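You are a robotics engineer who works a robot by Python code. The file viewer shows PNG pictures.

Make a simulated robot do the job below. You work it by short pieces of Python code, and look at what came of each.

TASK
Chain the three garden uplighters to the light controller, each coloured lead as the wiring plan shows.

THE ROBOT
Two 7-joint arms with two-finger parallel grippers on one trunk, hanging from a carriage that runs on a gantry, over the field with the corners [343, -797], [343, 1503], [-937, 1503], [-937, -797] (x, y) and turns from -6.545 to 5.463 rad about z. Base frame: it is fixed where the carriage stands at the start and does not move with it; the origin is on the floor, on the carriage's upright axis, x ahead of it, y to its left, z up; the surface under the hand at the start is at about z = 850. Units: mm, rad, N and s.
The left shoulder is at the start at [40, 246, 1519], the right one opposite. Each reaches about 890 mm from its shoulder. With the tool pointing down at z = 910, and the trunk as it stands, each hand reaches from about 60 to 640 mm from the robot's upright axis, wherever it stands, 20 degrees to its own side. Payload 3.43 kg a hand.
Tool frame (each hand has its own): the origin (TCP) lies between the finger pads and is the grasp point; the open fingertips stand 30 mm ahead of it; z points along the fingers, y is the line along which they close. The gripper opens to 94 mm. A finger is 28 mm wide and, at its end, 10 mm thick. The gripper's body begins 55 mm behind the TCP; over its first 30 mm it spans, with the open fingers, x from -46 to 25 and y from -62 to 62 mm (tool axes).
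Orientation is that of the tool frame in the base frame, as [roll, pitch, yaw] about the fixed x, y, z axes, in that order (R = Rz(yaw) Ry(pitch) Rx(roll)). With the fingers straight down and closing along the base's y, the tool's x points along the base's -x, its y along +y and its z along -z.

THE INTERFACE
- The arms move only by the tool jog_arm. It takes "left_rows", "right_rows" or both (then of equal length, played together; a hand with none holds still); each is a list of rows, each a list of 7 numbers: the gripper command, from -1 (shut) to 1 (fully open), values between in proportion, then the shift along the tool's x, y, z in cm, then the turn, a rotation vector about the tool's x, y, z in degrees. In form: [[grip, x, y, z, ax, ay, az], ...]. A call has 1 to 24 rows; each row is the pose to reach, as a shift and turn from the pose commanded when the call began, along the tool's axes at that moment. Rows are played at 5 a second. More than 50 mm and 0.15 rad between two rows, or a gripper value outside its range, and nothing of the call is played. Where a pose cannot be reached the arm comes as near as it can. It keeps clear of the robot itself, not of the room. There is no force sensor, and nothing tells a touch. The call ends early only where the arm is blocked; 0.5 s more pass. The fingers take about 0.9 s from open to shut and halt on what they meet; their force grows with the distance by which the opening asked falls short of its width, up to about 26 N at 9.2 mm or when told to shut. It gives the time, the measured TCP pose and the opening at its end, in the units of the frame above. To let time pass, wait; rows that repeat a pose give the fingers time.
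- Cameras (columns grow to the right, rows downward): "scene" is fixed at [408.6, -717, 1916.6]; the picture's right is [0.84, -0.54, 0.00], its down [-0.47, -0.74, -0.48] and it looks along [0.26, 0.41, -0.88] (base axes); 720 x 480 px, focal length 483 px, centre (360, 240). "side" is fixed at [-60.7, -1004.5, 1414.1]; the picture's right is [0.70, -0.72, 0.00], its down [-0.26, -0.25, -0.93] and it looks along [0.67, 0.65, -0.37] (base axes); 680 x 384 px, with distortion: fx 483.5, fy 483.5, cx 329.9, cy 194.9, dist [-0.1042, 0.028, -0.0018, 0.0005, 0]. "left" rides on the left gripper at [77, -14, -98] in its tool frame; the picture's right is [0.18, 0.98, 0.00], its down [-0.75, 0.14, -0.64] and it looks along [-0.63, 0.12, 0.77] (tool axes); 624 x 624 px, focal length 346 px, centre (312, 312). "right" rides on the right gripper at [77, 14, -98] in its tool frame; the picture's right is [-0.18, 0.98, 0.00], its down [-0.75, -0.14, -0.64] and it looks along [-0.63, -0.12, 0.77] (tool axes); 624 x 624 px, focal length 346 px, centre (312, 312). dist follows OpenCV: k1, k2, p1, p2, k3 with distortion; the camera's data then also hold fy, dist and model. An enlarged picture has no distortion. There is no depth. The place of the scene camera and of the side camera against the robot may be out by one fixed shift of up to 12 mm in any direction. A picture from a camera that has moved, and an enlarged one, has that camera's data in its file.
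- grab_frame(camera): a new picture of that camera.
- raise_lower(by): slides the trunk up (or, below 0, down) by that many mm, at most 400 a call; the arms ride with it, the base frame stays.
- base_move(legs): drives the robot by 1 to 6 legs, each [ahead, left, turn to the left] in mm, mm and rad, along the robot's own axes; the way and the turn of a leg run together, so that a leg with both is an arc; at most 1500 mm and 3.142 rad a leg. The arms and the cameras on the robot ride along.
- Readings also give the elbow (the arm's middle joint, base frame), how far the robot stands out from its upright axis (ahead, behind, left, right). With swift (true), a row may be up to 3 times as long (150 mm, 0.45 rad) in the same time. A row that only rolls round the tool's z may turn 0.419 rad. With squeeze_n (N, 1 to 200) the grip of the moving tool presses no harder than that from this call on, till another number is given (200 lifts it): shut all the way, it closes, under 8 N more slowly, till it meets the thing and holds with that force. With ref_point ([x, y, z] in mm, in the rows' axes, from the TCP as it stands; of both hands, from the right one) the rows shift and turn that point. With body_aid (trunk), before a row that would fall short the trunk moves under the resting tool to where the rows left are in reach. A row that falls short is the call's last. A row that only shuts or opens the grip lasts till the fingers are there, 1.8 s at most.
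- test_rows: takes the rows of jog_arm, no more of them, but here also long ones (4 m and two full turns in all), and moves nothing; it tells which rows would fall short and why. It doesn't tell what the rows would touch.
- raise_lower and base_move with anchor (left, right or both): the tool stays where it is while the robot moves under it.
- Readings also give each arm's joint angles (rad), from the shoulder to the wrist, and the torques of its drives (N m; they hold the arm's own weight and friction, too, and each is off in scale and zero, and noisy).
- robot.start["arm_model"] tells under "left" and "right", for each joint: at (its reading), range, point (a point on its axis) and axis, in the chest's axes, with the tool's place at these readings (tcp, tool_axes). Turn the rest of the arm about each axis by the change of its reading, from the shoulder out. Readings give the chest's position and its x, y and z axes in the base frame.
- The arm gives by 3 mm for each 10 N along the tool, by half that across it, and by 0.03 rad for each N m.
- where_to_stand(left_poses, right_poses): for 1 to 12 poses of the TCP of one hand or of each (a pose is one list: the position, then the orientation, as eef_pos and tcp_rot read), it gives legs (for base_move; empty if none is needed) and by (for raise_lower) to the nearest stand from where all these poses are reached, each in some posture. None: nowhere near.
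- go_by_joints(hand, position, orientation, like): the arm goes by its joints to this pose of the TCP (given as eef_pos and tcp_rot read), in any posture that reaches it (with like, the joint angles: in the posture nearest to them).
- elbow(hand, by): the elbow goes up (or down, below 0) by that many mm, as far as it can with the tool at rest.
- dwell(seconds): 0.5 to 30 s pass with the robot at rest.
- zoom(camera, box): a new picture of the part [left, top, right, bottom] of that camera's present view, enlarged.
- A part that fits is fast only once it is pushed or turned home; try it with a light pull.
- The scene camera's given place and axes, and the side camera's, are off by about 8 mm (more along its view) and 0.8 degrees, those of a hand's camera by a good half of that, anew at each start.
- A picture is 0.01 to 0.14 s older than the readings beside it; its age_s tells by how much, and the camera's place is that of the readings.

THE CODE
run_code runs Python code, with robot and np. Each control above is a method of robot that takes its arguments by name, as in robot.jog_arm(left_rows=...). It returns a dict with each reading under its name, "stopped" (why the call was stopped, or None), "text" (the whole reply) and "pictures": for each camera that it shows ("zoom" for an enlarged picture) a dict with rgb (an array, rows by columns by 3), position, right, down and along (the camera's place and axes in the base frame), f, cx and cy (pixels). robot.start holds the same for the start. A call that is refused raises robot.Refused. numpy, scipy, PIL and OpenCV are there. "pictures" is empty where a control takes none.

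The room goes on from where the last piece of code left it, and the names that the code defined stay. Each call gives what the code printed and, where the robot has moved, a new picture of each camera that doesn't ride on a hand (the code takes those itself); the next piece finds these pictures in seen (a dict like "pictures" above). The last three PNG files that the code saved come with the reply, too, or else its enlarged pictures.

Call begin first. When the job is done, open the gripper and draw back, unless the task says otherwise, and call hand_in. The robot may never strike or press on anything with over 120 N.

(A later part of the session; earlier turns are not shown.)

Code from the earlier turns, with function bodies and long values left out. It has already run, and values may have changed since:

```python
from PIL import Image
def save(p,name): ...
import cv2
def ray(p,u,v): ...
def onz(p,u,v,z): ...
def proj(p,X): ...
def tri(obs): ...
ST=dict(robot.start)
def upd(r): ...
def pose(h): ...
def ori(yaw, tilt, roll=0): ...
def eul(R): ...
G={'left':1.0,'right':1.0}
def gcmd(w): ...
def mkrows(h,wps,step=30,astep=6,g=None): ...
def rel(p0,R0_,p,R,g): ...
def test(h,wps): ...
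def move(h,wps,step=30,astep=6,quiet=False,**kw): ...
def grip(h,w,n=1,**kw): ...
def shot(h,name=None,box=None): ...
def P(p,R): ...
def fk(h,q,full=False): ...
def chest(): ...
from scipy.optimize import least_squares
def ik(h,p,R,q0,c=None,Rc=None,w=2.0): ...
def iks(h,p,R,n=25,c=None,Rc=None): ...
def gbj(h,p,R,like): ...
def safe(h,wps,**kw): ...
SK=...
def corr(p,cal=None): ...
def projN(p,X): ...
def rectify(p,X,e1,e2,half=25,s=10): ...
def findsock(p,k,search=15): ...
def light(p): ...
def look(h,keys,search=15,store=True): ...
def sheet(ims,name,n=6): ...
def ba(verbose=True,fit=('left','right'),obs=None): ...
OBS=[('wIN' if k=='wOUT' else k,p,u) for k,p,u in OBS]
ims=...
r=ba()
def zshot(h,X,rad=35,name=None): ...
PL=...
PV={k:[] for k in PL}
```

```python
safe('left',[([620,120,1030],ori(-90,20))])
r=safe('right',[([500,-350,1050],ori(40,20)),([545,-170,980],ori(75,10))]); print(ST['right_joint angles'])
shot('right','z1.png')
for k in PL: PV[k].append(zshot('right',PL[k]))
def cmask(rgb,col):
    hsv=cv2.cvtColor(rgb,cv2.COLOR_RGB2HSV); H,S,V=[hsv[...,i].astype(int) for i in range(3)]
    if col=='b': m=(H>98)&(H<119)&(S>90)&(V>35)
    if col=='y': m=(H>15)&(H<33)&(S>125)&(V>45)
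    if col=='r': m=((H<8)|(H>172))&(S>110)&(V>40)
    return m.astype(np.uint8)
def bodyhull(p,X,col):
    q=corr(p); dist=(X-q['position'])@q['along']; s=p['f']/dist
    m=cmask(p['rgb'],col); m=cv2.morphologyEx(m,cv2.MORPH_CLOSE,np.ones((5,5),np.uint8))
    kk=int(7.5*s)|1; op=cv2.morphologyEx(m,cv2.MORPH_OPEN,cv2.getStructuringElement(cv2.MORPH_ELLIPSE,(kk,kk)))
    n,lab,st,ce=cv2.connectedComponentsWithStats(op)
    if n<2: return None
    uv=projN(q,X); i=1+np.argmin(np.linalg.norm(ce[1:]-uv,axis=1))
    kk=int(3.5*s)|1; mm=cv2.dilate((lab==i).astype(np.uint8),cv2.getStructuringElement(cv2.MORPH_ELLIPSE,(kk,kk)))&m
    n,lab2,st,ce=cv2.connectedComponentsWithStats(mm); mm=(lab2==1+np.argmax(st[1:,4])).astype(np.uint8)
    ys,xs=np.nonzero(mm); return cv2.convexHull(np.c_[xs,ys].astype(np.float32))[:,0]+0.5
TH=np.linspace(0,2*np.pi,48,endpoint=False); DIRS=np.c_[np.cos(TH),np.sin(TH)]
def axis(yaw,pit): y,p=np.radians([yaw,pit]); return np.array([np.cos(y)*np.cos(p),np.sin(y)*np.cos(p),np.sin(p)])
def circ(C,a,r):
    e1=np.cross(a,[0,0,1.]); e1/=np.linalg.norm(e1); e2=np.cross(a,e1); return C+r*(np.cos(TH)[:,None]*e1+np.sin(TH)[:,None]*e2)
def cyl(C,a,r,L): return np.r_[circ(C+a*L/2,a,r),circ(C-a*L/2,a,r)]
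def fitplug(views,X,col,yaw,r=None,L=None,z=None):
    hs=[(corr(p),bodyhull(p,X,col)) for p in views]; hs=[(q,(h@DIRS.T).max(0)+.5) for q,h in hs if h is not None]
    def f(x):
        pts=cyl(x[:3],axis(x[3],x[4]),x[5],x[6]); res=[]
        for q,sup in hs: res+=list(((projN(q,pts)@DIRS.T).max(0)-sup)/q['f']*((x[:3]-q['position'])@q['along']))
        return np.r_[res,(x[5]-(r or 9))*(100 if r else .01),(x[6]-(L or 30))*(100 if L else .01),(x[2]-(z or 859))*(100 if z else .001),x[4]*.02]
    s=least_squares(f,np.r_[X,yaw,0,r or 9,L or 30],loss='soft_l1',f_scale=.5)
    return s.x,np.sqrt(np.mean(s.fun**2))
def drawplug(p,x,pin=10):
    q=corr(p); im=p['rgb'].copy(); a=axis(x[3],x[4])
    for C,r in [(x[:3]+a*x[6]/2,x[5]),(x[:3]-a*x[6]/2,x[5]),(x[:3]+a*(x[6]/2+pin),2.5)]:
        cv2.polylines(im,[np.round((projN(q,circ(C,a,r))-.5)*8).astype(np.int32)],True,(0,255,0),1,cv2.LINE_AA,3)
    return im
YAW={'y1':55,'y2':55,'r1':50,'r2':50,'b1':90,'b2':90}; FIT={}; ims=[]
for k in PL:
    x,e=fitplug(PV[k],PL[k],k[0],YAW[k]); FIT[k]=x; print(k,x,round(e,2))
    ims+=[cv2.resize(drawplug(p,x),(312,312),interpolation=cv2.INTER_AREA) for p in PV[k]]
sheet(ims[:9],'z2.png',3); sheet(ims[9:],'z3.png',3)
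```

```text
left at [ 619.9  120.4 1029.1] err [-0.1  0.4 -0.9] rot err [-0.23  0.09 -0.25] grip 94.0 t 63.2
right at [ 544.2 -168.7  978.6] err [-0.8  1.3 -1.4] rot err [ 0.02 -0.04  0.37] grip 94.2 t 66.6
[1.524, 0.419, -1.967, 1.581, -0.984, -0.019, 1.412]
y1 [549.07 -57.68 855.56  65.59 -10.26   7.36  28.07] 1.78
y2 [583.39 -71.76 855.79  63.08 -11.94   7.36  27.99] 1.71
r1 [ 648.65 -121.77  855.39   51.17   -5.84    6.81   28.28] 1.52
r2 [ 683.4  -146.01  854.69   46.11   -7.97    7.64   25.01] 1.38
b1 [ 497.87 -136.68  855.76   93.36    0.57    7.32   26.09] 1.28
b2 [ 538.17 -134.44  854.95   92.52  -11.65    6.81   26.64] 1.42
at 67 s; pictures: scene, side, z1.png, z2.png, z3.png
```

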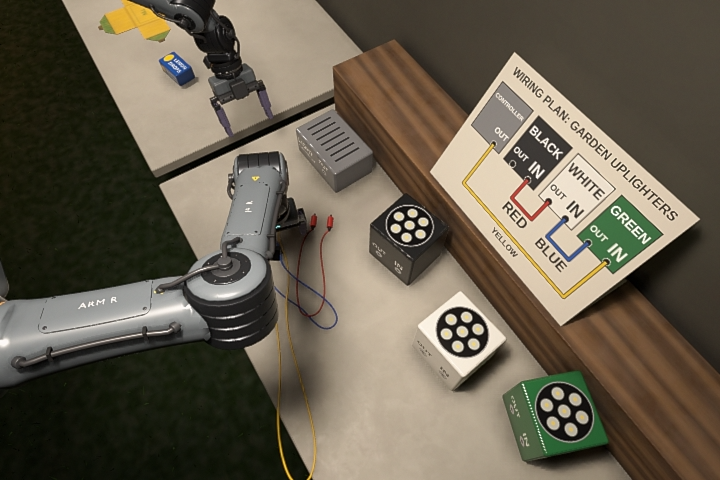

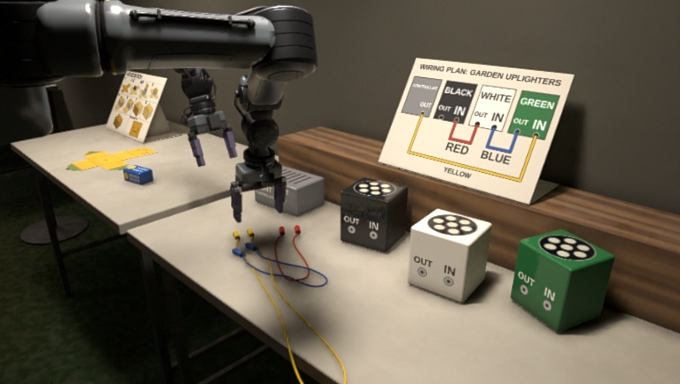

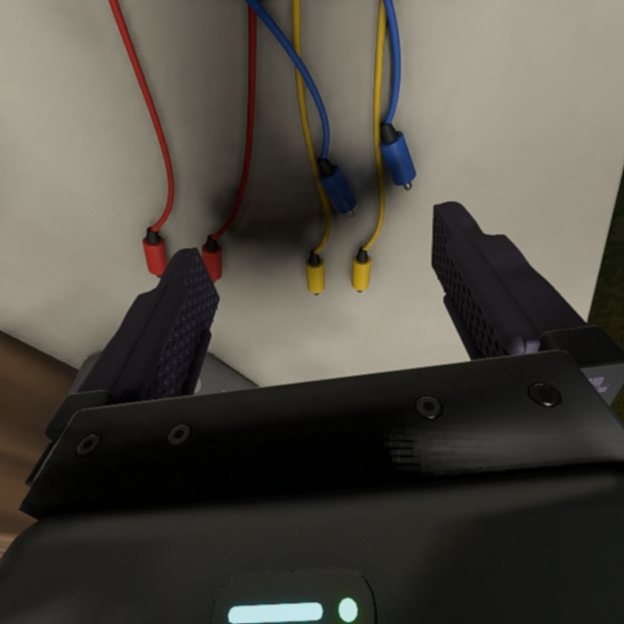

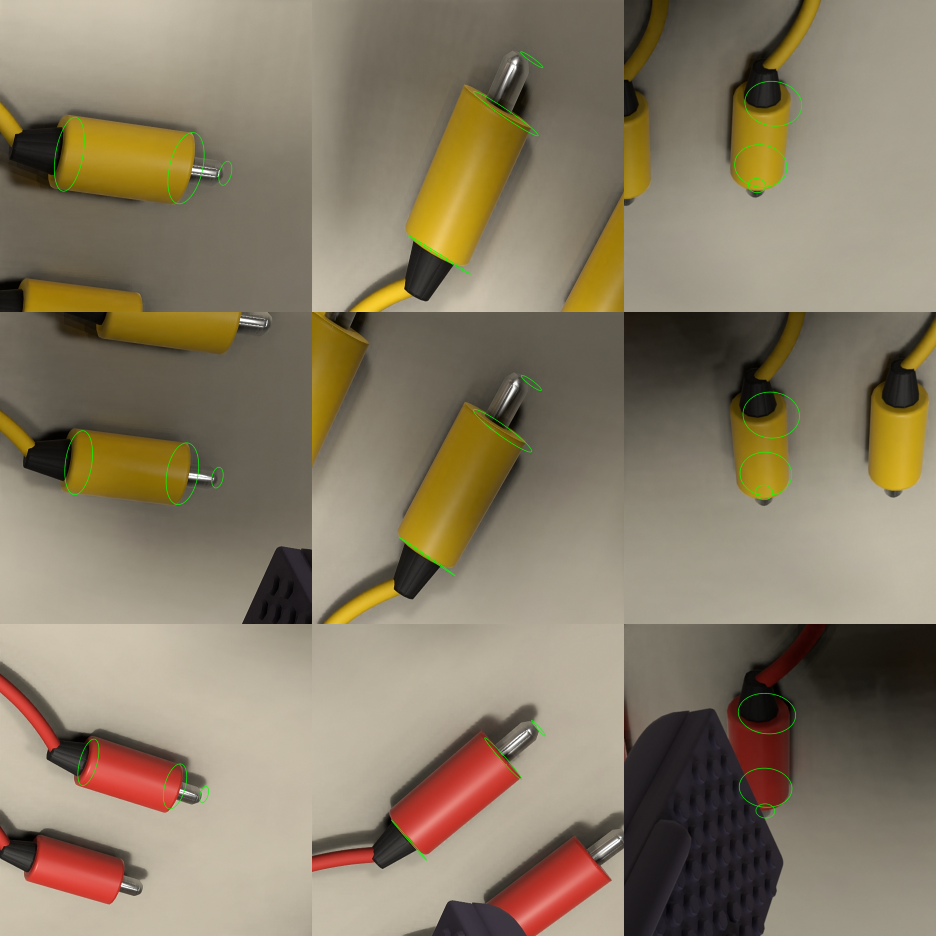

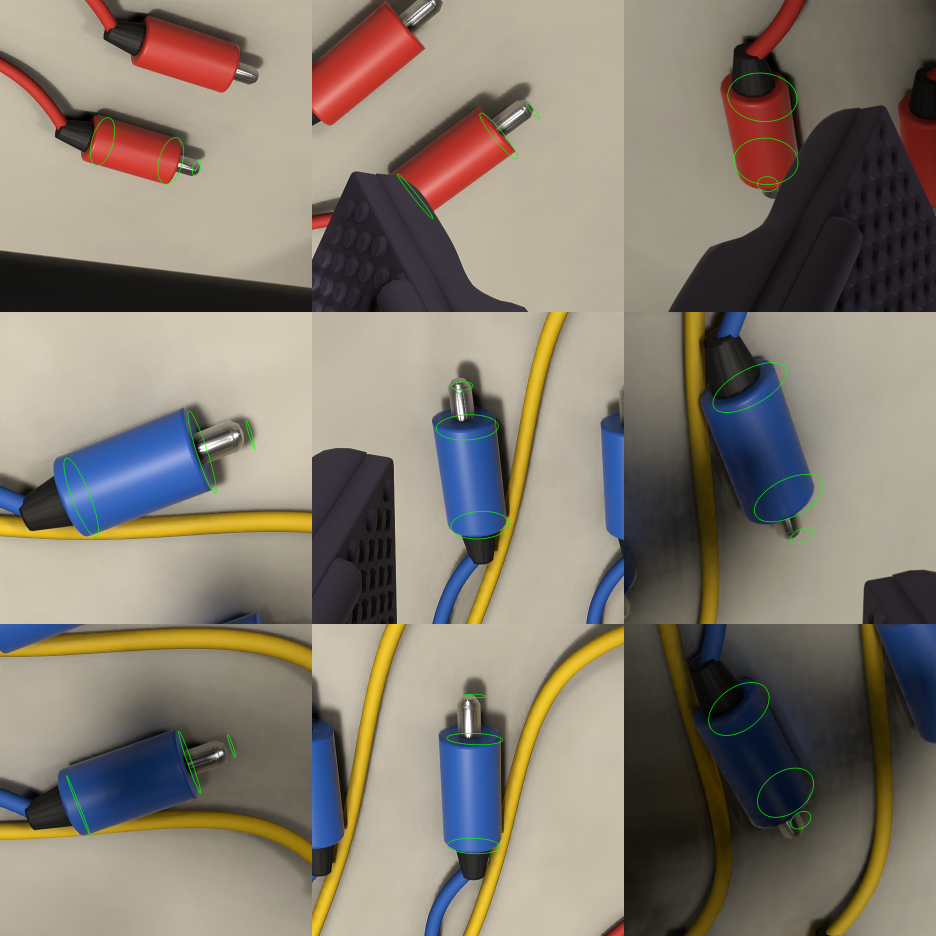

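```python
def fitplug2(views,X,col,yaw,r=None,L=None,pit=None):
    hs=[(p,corr(p),bodyhull(p,X,col)) for p in views]; hs=[(p,q,(h@DIRS.T).max(0)+.5) for p,q,h in hs if h is not None]
    def f(x):
        res=[]
        for i,(p,q,sup) in enumerate(hs):
            C=X+q['right']*x[4+2*i]+q['down']*x[5+2*i]
            pts=cyl(C,axis(x[0],x[1]),x[2],x[3])
            res+=list(((projN(q,pts)@DIRS.T).max(0)-sup)/q['f']*((X-q['position'])@q['along']))
        return np.r_[res,(x[2]-(r or 8))*(100 if r else .01),(x[3]-(L or 30))*(100 if L else .01),(x[1]-(pit or 0))*(.02 if pit is None else 100)]
    s=least_squares(f,np.r_[yaw,0,r or 8,L or 30,np.zeros(2*len(hs))],loss='soft_l1',f_scale=.3); x=s.x
    cs=[(p,projN(q,X+q['right']*x[4+2*i]+q['down']*x[5+2*i])) for i,(p,q,sup) in enumerate(hs)]
    return x[:4],cs,np.sqrt(np.mean(s.fun**2))
GOOD={'y1':[0,1,2],'y2':[0,1,2],'r1':[0,1],'r2':[0],'b1':[0,1,2],'b2':[0,1]}
for k in PL:
    x,cs,e=fitplug2([PV[k][i] for i in GOOD[k]],FIT[k][:3],k[0],FIT[k][3]); print(k,x,round(e,2))
    if len(cs)>1:
        SK[k]=[FIT[k][:3].copy(),0]
        for p,u in cs: OBS.append((k,light(p),u))
r=ba()
for o,e in zip(OBS,r):
    if np.abs(e).max()>1.2 or o[0] in PL: print(o[0],o[1]['hand'],o[1]['position'],e)
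```

```text
y1 [67.65 -9.21  7.15 27.79] 0.61
y2 [ 65.79 -11.83   7.16  27.76] 0.59
r1 [54.56  1.89  7.29 27.82] 0.13
r2 [52.33 -0.29  7.41 27.72] 0.08
b1 [93.78 -2.32  7.13 26.75] 0.38
b2 [94.19  1.78  7.22 27.29] 0.19
left [-3.1   0.12 -2.95] [-0.22 -0.03  0.45]
right [-1.82  1.78  2.39] [0.25 0.23 0.54]
b1 [ 498.76 -136.48  857.78] 3
b2 [ 539.04 -134.19  856.92] 2
cOUT [734.11 -28.19 895.41] 7
gOUT [ 760.49 -722.8   891.82] 2
kIN [ 739.21 -354.06  894.01] 15
kOUT [ 725.31 -295.66  894.34] 14
r1 [ 649.81 -121.35  856.43] 2
wIN [ 685.75 -596.83  892.42] 7
wOUT [ 678.67 -537.15  892.84] 2
y1 [549.81 -57.33 857.95] 3
y2 [583.96 -71.25 858.15] 3
rms mm 0.5602897532164167 max 2.3372635921820035
kOUT right [ 528.7 -456.5 1054.2] [-0.75  2.05]
kIN right [ 528.7 -456.5 1054.2] [-0.75  2.05]
kOUT right [ 475.9 -475.2 1025.5] [-2.34  0.57]
kIN right [ 475.9 -475.2 1025.5] [-1.78  0.62]
y1 left [ 464.8  -90.6 1086.5] [0.58 0.23]
y1 left [ 552.9  -21.  1098.1] [0.11 0.3 ]
y1 right [ 507.9 -254.9 1062.2] [ 0.32 -0.41]
y2 left [ 464.8  -90.6 1086.5] [0.59 0.3 ]
y2 left [ 552.9  -21.  1098.1] [0.02 0.29]
y2 right [ 507.9 -254.9 1062.2] [ 0.26 -0.45]
r1 left [ 464.8  -90.6 1086.5] [ 0.05 -0.08]
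r1 left [ 552.9  -21.  1098.1] [0.04 0.08]
b1 left [ 464.8  -90.6 1086.5] [0.26 0.04]
b1 left [ 552.9  -21.  1098.1] [-0.23  0.13]
b1 right [ 507.9 -254.9 1062.2] [-0.13 -0.1 ]
b2 left [ 464.8  -90.6 1086.5] [-0.05  0.07]
b2 left [ 552.9  -21.  1098.1] [-0.05 -0.08]
at 67 s; pictures: none, as the robot has not moved
```

```python
grip('right',24)
safe('right',[([560,-150,960],ori(10,20))])
safe('left',[([540,20,1000],ori(-85,50))])
t,R=pose('right'); print(ST['left_joint angles'],ST['right_joint angles'])
def drawpts(p,polys,col=(0,255,0),im=None):
    q=corr(p); im=p['rgb'].copy() if im is None else im
    for pl_ in polys: cv2.polylines(im,[np.round((projN(q,np.array(pl_))-.5)*8).astype(np.int32)],True,col,1,cv2.LINE_AA,3)
    return im
def fingers(t,R,w):
    out=[]
    for s in(-1,1):
        for y in (w/2,w/2+10):
            out.append([t+R@np.array([x,s*y,z]) for x,z in [(-14,0),(-14,30),(14,30),(14,0)]])
    return out
shot('left','z1.png')
z=zshot('left',t+R@[0,0,0],60); Image.fromarray(drawpts(z,fingers(t,R,24))).save('z2.png')
z=zshot('right',t+R@[0,0,15],50); Image.fromarray(drawpts(z,fingers(t,R,24))).save('z3.png')
```

```text
grip 23.7 None
right at [ 560.7 -151.5  961.5] err [ 0.7 -1.5  1.5] rot err [ 0.15  0.26 -0.21] grip 23.7 t 70.6
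left at [ 540.7   18.8 1000.6] err [ 0.7 -1.2  0.6] rot err [ 0.11 -0.2   0.01] grip 94.0 t 72.3
[1.342, 0.82, -1.913, 1.67, -0.377, 0.333, 0.962] [1.346, 0.394, -1.799, 1.613, -1.061, -0.511, 2.532]
at 72 s; pictures: scene, side, z1.png, z2.png, z3.png
```

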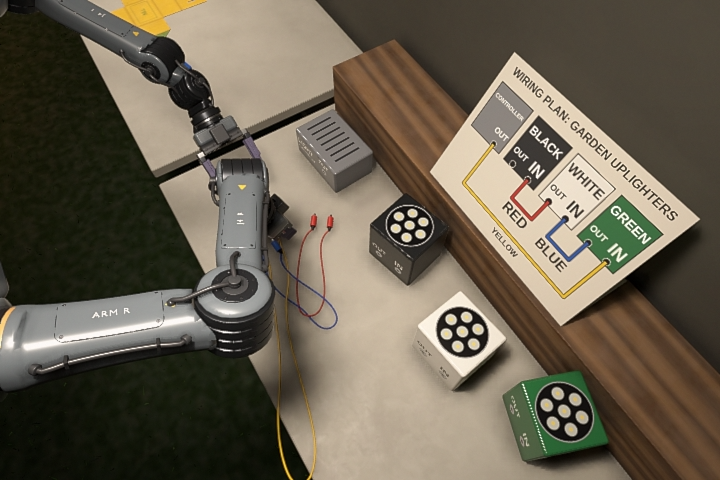

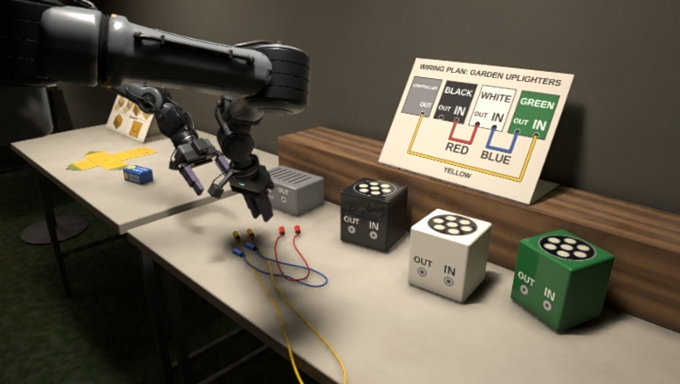

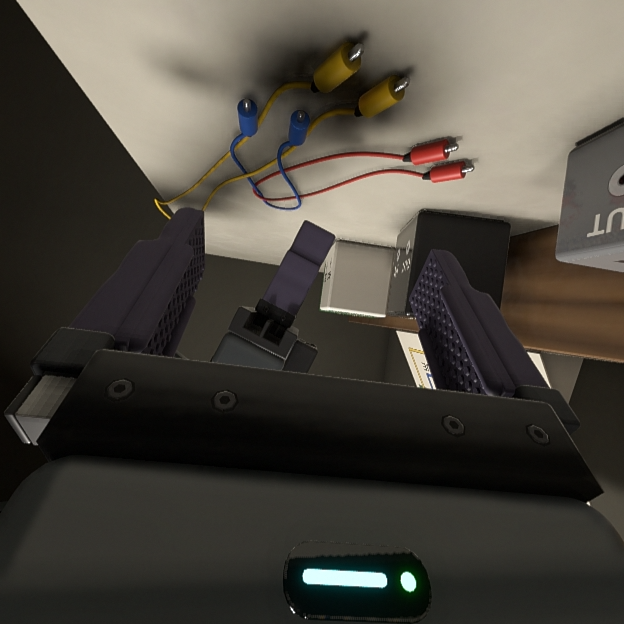

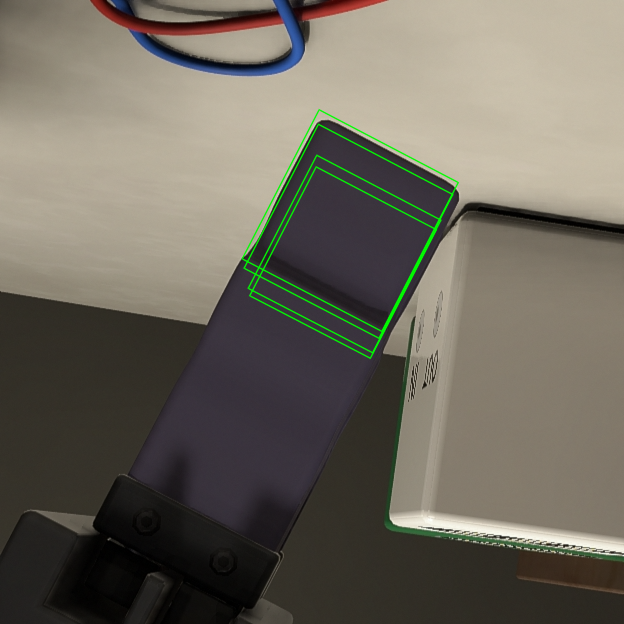

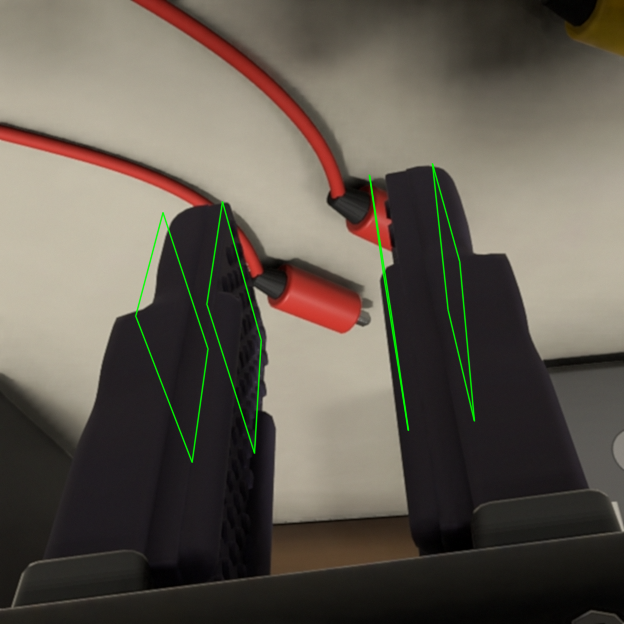

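```python
def onplane(q,u,v,X,n):
    o,d=ray(q,u,v); return o+d*((X-o)@n)/(d@n)
print(axis(0,0))
for a,b in [('kOUT','kIN'),('wOUT','wIN')]:
    d=SK[a][0]-SK[b][0]; yw=np.degrees(np.arctan2(d[1],d[0]))-90; print(a,np.linalg.norm(d),yw); SK[a][1]=SK[b][1]=yw
safe('left',[([580,60,1010],ori(-45,35))])
safe('right',[([560,-330,1020],ori(12,40))])
p=shot('right'); X=(SK['kOUT'][0]+SK['kIN'][0])/2; y=SK['kIN'][1]
im=rectify(p,X,axis(y-90,0),np.array([0,0,-1.]),half=100,s=3)
for i in range(0,601,30): cv2.line(im,(0,i),(12,i),(0,255,0),1); cv2.putText(im,str(100-i//3),(14,i+4),0,.4,(0,255,0),1)
Image.fromarray(im).save('z1.png')
p=shot('left','z2.png'); X=SK['cOUT'][0]
im=rectify(p,X,axis(-90,0),np.array([0,0,-1.]),half=100,s=3)
for i in range(0,601,30): cv2.line(im,(0,i),(12,i),(0,255,0),1); cv2.putText(im,str(100-i//3),(14,i+4),0,.4,(0,255,0),1)
Image.fromarray(im).save('z3.png')
```

```text
[1. 0. 0.]
kOUT 60.032506400326106 13.392793618475835
wOUT 60.102220816267106 6.761716728765336
left at [ 580.7   59.8 1009.3] err [ 0.7 -0.2 -0.7] rot err [-0.07 -0.11  0.35] grip 94.0 t 74.3
right at [ 560.2 -328.  1021.3] err [0.2 2.  1.3] rot err [-0.2  -0.03  0.07] grip 23.7 t 76.1
at 76 s; pictures: scene, side, z1.png, z2.png, z3.png
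```

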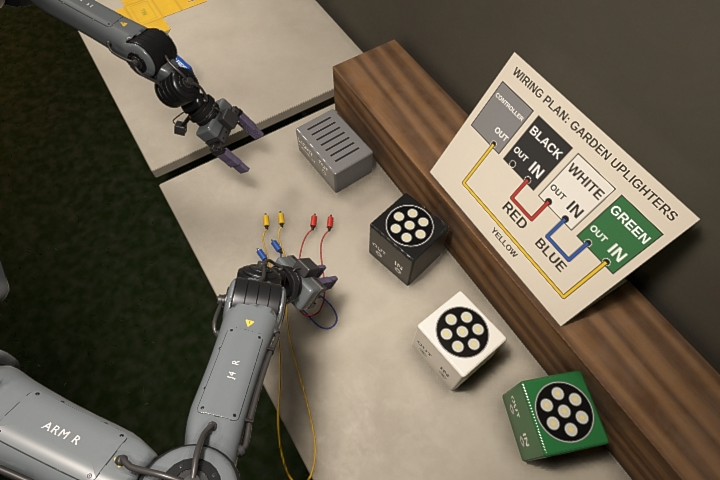

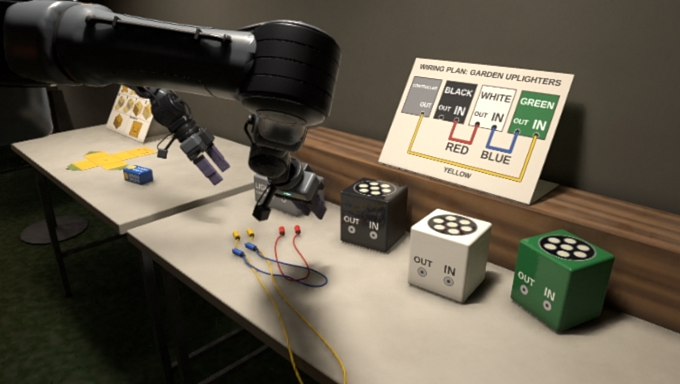

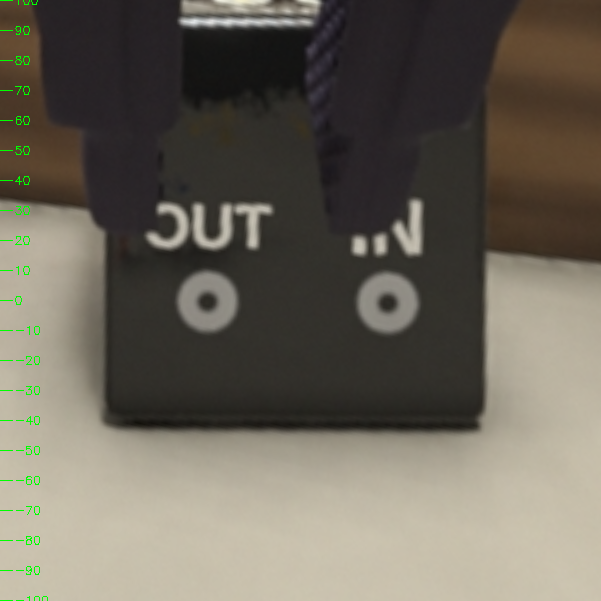

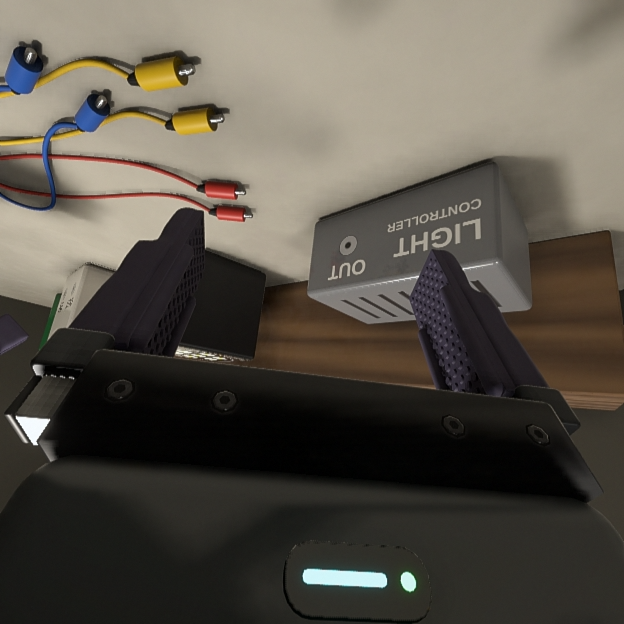

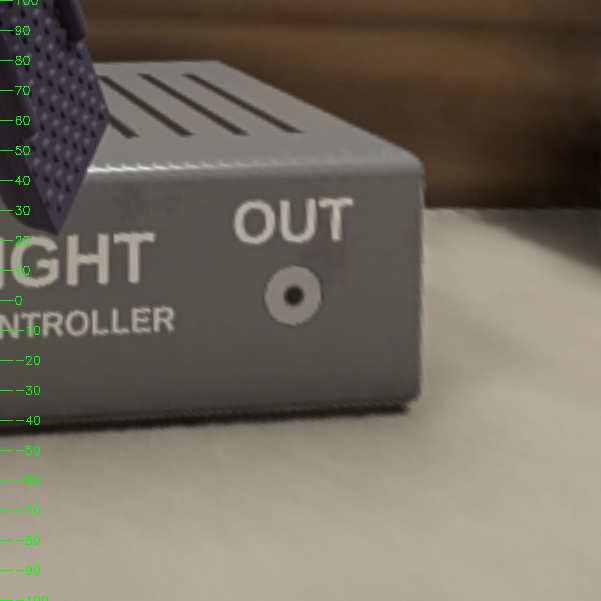

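```python
RP,LP,PIN=7.35,28.0,8.5
MOUNT={'right':(np.array([77,14,-98.]),None),'left':(np.array([77,-14,-98.]),None)}
for k in PL: PL[k]=SK[k][0].copy() if k in SK else np.array([684.5,-145.5,857])
grip('right',27)
C=PL['b2']
r=safe('right',[([545,-200,1000],ori(60,10)),([C[0],C[1],940],ori(94,0))]); print(ST['right_joint angles'])
r=safe('left',[([540,40,1000],ori(-88,48))])
def views(X,w=None,rad=45,plug=None):
    t,R=pose('right'); w=ST['right_grip_width'] if w is None else w; out=[]
    for i,h in enumerate(('left','right')):
        z=zshot(h,X,rad); out.append(z)
        Image.fromarray(z['rgb'][::-1,::-1]).save(f'z{i+1}.png')
    return out
zs=views(C+[0,0,20],rad=60)
for z in zs:
    x,cs,e=fitplug2([z],C,'b',94,r=RP,L=LP,pit=0); print(x,onz(corr(z),*cs[0][1],857.4),e)
```

```text
grip 26.9 None
right at [ 539.5 -131.6  940.3] err [0.46 2.59 0.3 ] rot err [-0.01  0.09 -0.  ] grip 26.9 t 80.4
[1.532, 0.14, -2.11, 1.382, -1.03, 0.059, 1.199]
left at [540.1  40.7 998.9] err [ 0.1  0.7 -1.1] rot err [-0.25  0.13 -0.25] grip 94.0 t 82.4
[90.64  0.    7.35 28.  ] [ 538.79 -138.24  857.4 ] 1.0210823470356825
[93.23 -0.    7.35 28.  ] [ 538.39 -131.98  857.4 ] 1.2545642934831256
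at 82 s; pictures: scene, side, z1.png, z2.png
```

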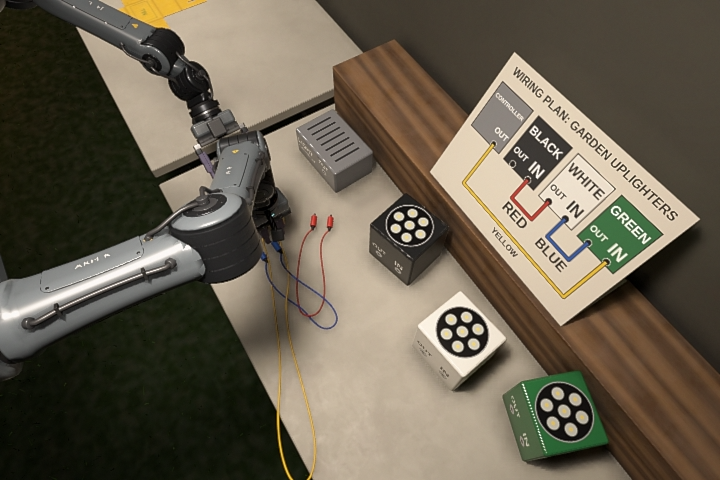

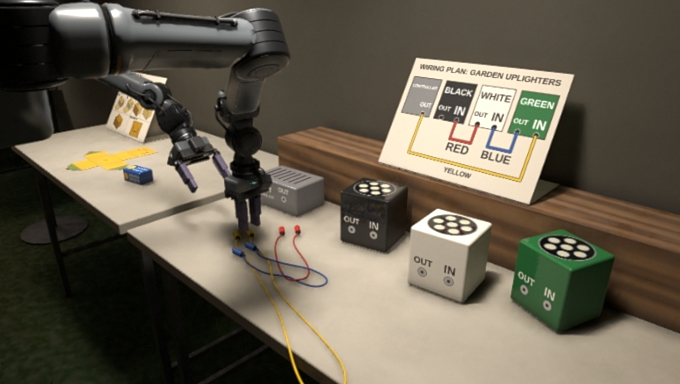

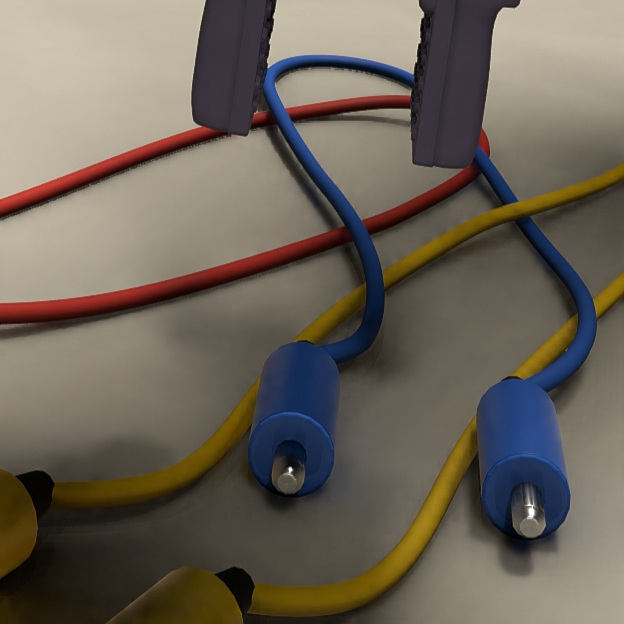

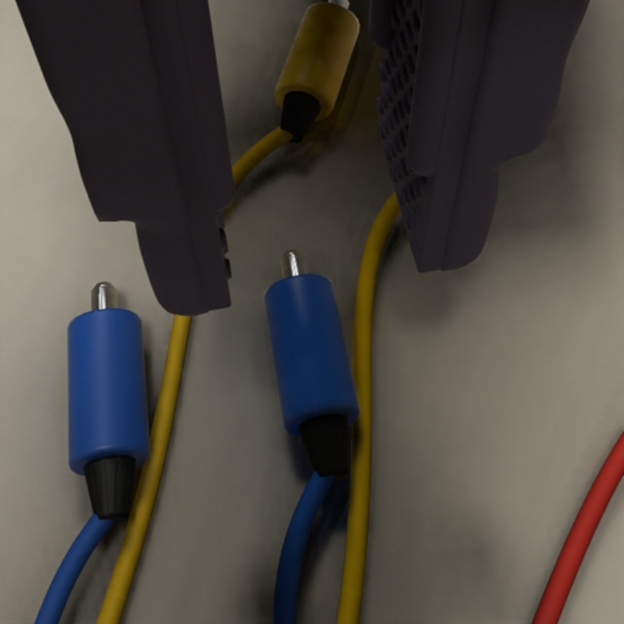

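```python
def nudge(h,d,dR=None,step=10,n_hold=0,**kw):
    t,R=pose(h); d=np.array(d,float); n=int(max(1,np.ceil(np.linalg.norm(d)/step)))
    rv=np.zeros(3) if dR is None else R.T@np.array(dR,float)
    n=max(n,int(np.ceil(np.linalg.norm(rv)/4)))
    rows=[[G[h]]+(R.T@d/10*i/n).tolist()+(rv*i/n).tolist() for i in range(1,n+1)]
    rows+=[rows[-1]]*n_hold
    r=upd(robot.jog_arm(**{h+'_rows':rows},**kw)); print(h,'at',pose(h)[0],'grip',ST[h+'_grip_width'],r['stopped'] or ''); return r
nudge('right',[-0.5,-1,-45])
zs=views(C,rad=35)
ims=[]
for z in zs:
    h=bodyhull(z,C,'b'); im=z['rgb'].copy(); cv2.polylines(im,[h.astype(np.int32)],True,(255,0,0),1)
    t,R=pose('right'); ims.append(drawpts(z,fingers(t,R,27),im=im)[::-1,::-1])
sheet(ims,'z3.png',2)
```

```text
right at [ 537.8 -134.4  896.3] grip 26.9
at 84 s; pictures: scene, side, z1.png, z2.png, z3.png
```

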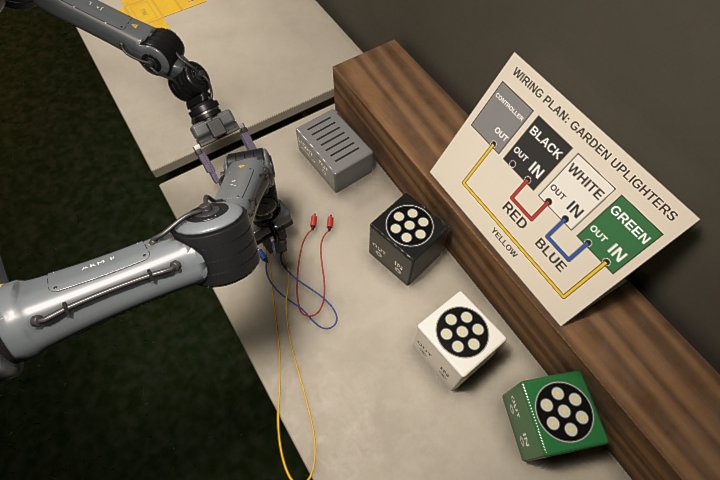

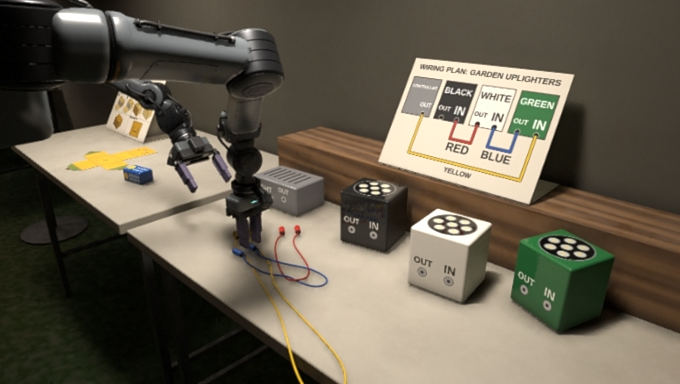

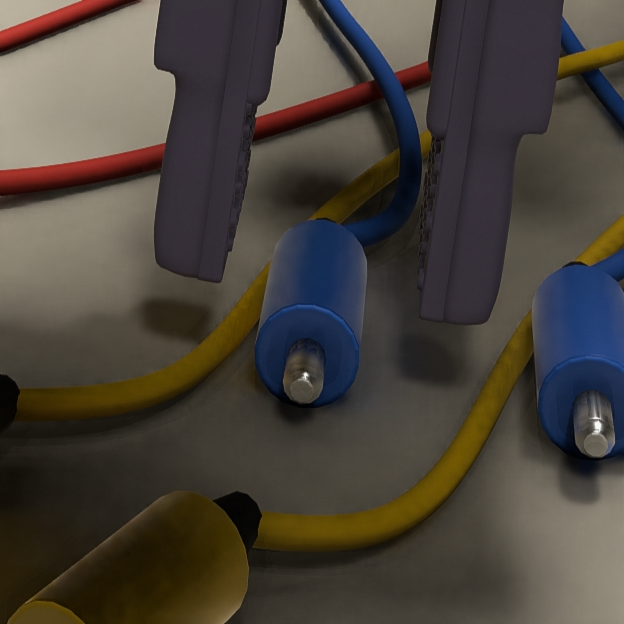

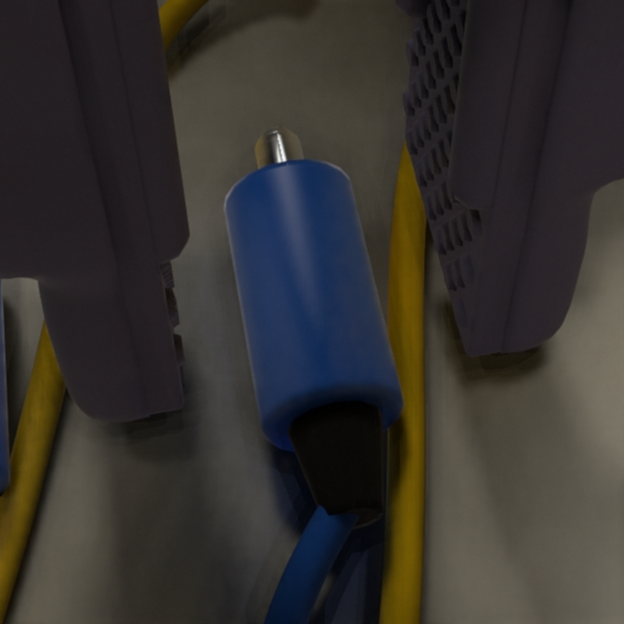

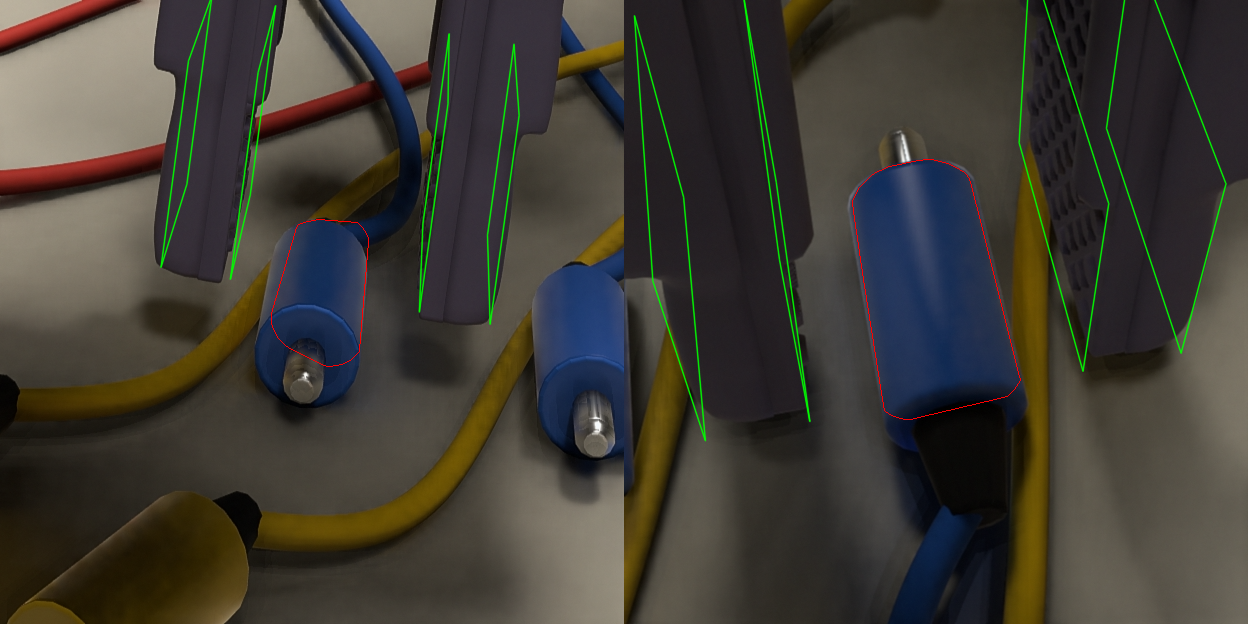

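```python
nudge('right',[0.5,0,-12.3],step=5)
a=views(C,rad=35)
grip('right',0,n=3,squeeze_n=12)
b=views(C,rad=35)
nudge('right',[0,0,20],step=5)
c=views(C+[0,0,15],rad=35)
def duo(vs,name,sz=400):
    Image.fromarray(np.hstack([np.vstack([cv2.resize(z['rgb'][::-1,::-1],(sz,sz),interpolation=cv2.INTER_AREA) for z in v]) for v in vs])).save(name)
duo([a,b,c],'z3.png')
```

```text
right at [ 539.6 -133.4  884.1] grip 27.0 
grip 13.9 None
right at [ 540.2 -133.7  903.3] grip 13.8
at 88 s; pictures: scene, side, z1.png, z2.png, z3.png
```

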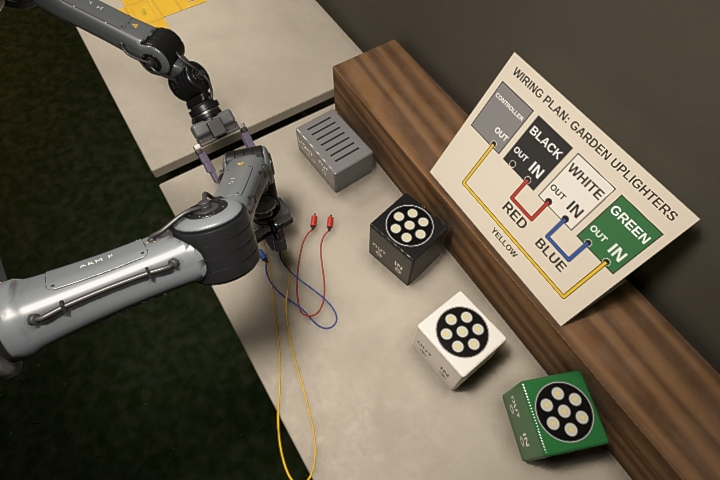

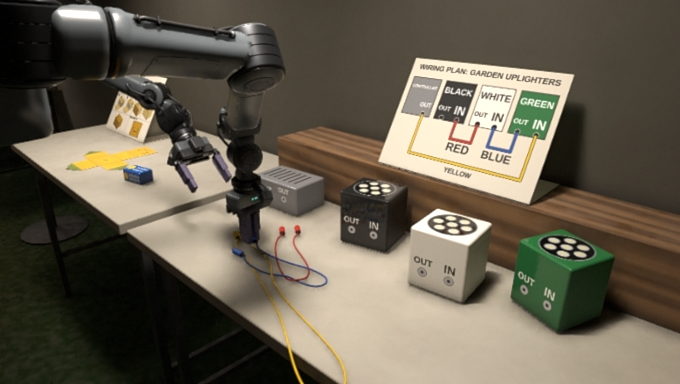

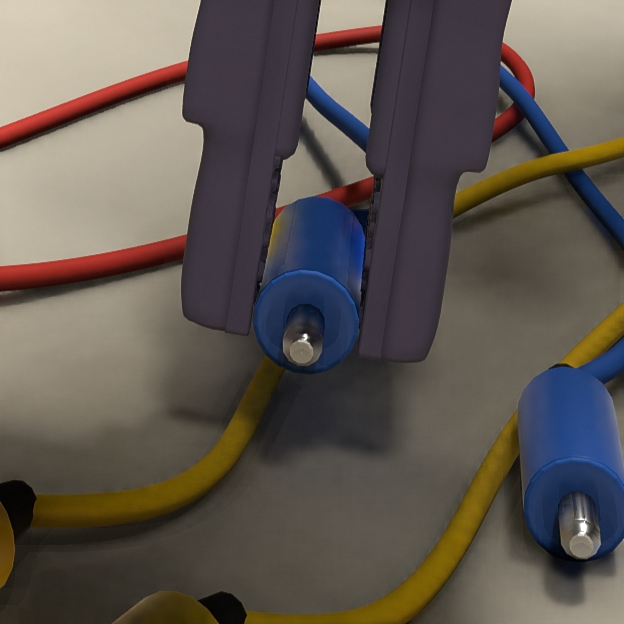

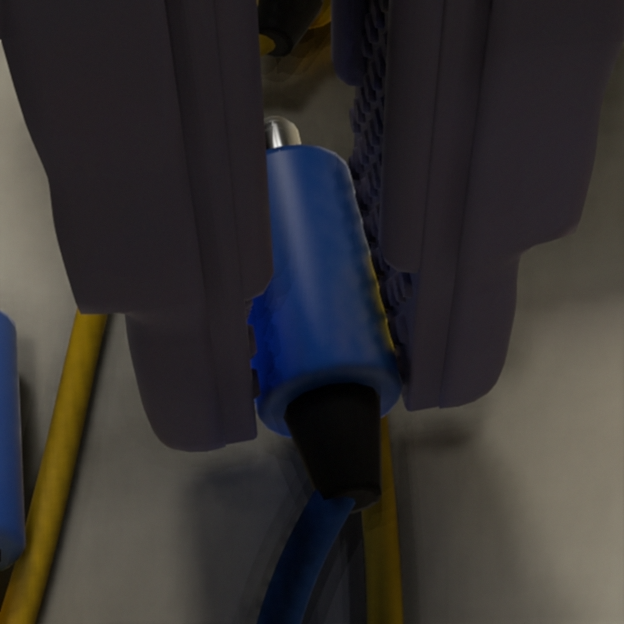

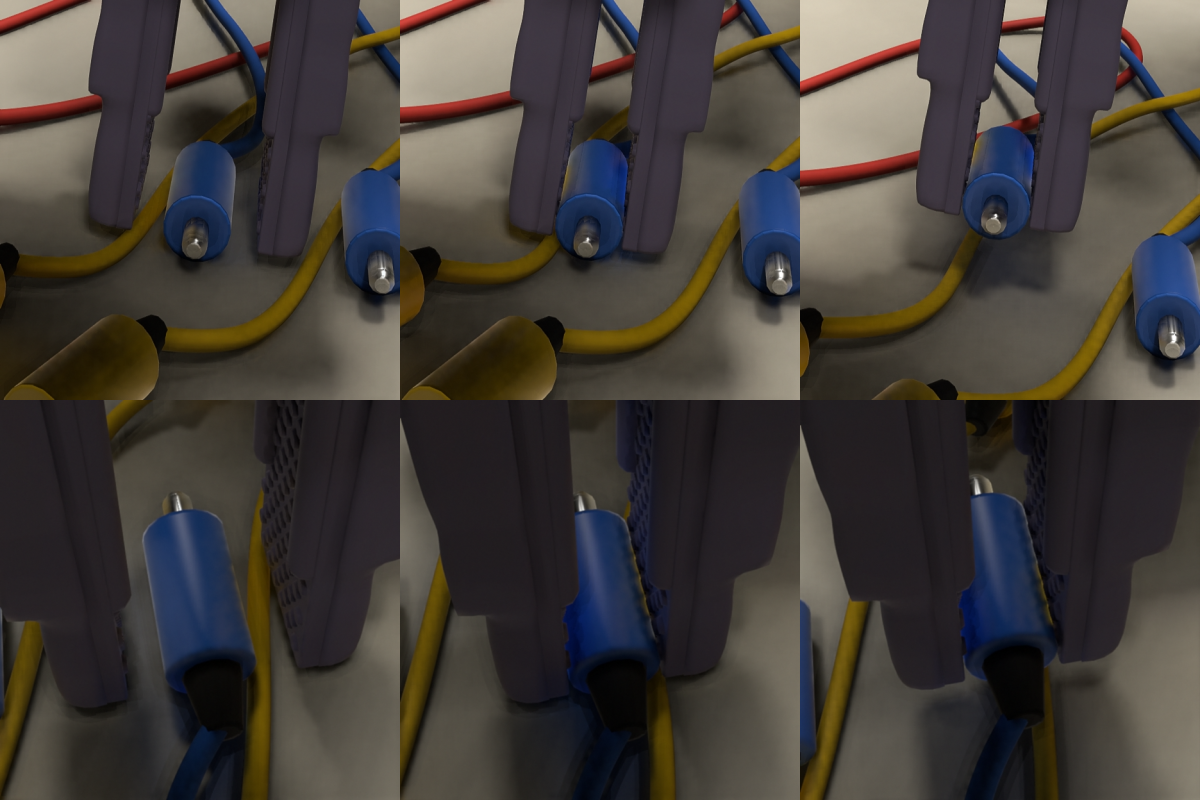

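```python
r=safe('right',[([550,-170,960],ori(90,0)),([580,-280,1010],ori(60,0)),([595,-400,1010],ori(20,0)),([595,-520,940],ori(-10,0))],step=20,astep=5)
print(ST['right_joint angles'],ST['right_grip_width'])
r=safe('left',[([560,-150,1060],ori(-85,20))])
shot('left','z1.png'); shot('right','z2.png');
```

```text
right at [ 595.7 -519.2  939.6] err [ 0.7  0.8 -0.4] rot err [0.2  0.26 0.17] grip 13.8 t 94.0
[1.426, 0.791, -1.957, 1.086, -1.093, 0.131, 2.089] 13.8
left at [ 558.4 -147.4 1059.6] err [-1.6  2.6 -0.4] rot err [ 0.54 -0.2   0.09] grip 94.0 t 95.8
at 96 s; pictures: scene, side, z1.png, z2.png
```

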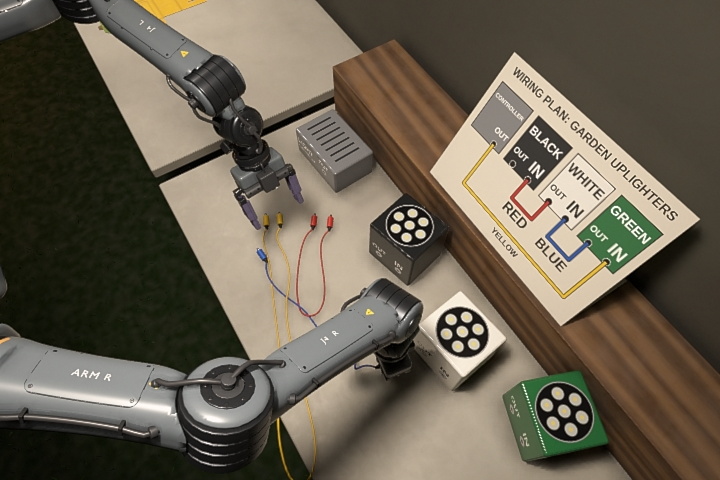

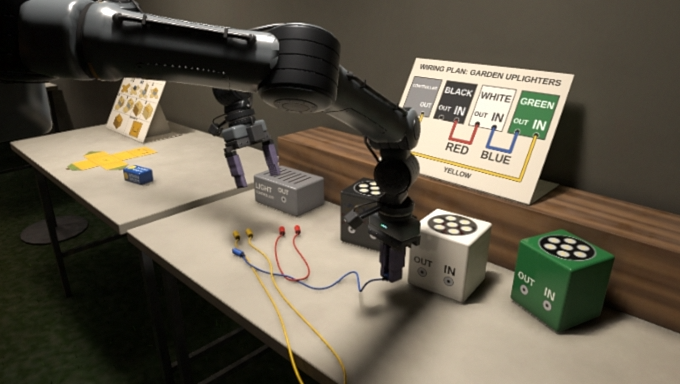

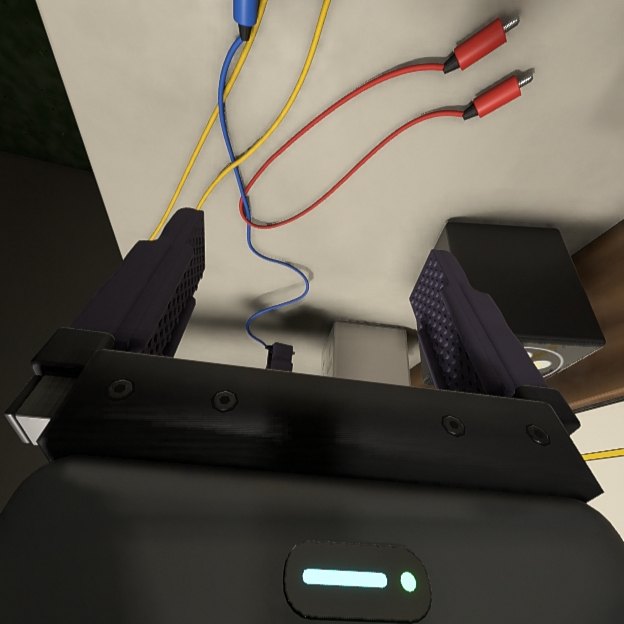

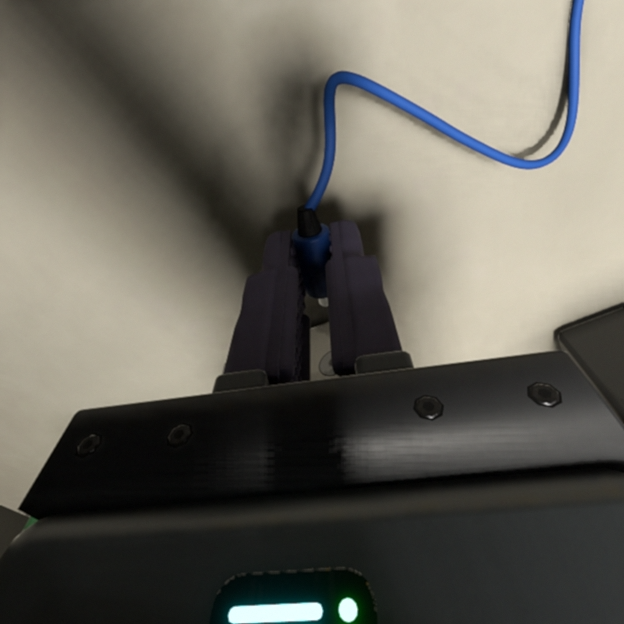

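```python
r=safe('right',[([585,-545,915],ori(-10,0)),([585,-550,885.5],ori(-10,0))],step=10)
grip('right',20,n=2); grip('right',34,n=2)
shot('right','z1.png')
nudge('right',[0,0,90],step=20)
shot('right','z2.png'); shot('left','z3.png');
```

```text
right at [ 585.6 -550.5  885.6] err [ 0.6 -0.5  0.1] rot err [-0.22 -0.08 -0.35] grip 13.8 t 97.6
grip 20.1 None
grip 33.9 None
right at [ 585.8 -550.2  975.4] grip 33.9
at 101 s; pictures: scene, side, z1.png, z2.png, z3.png
```

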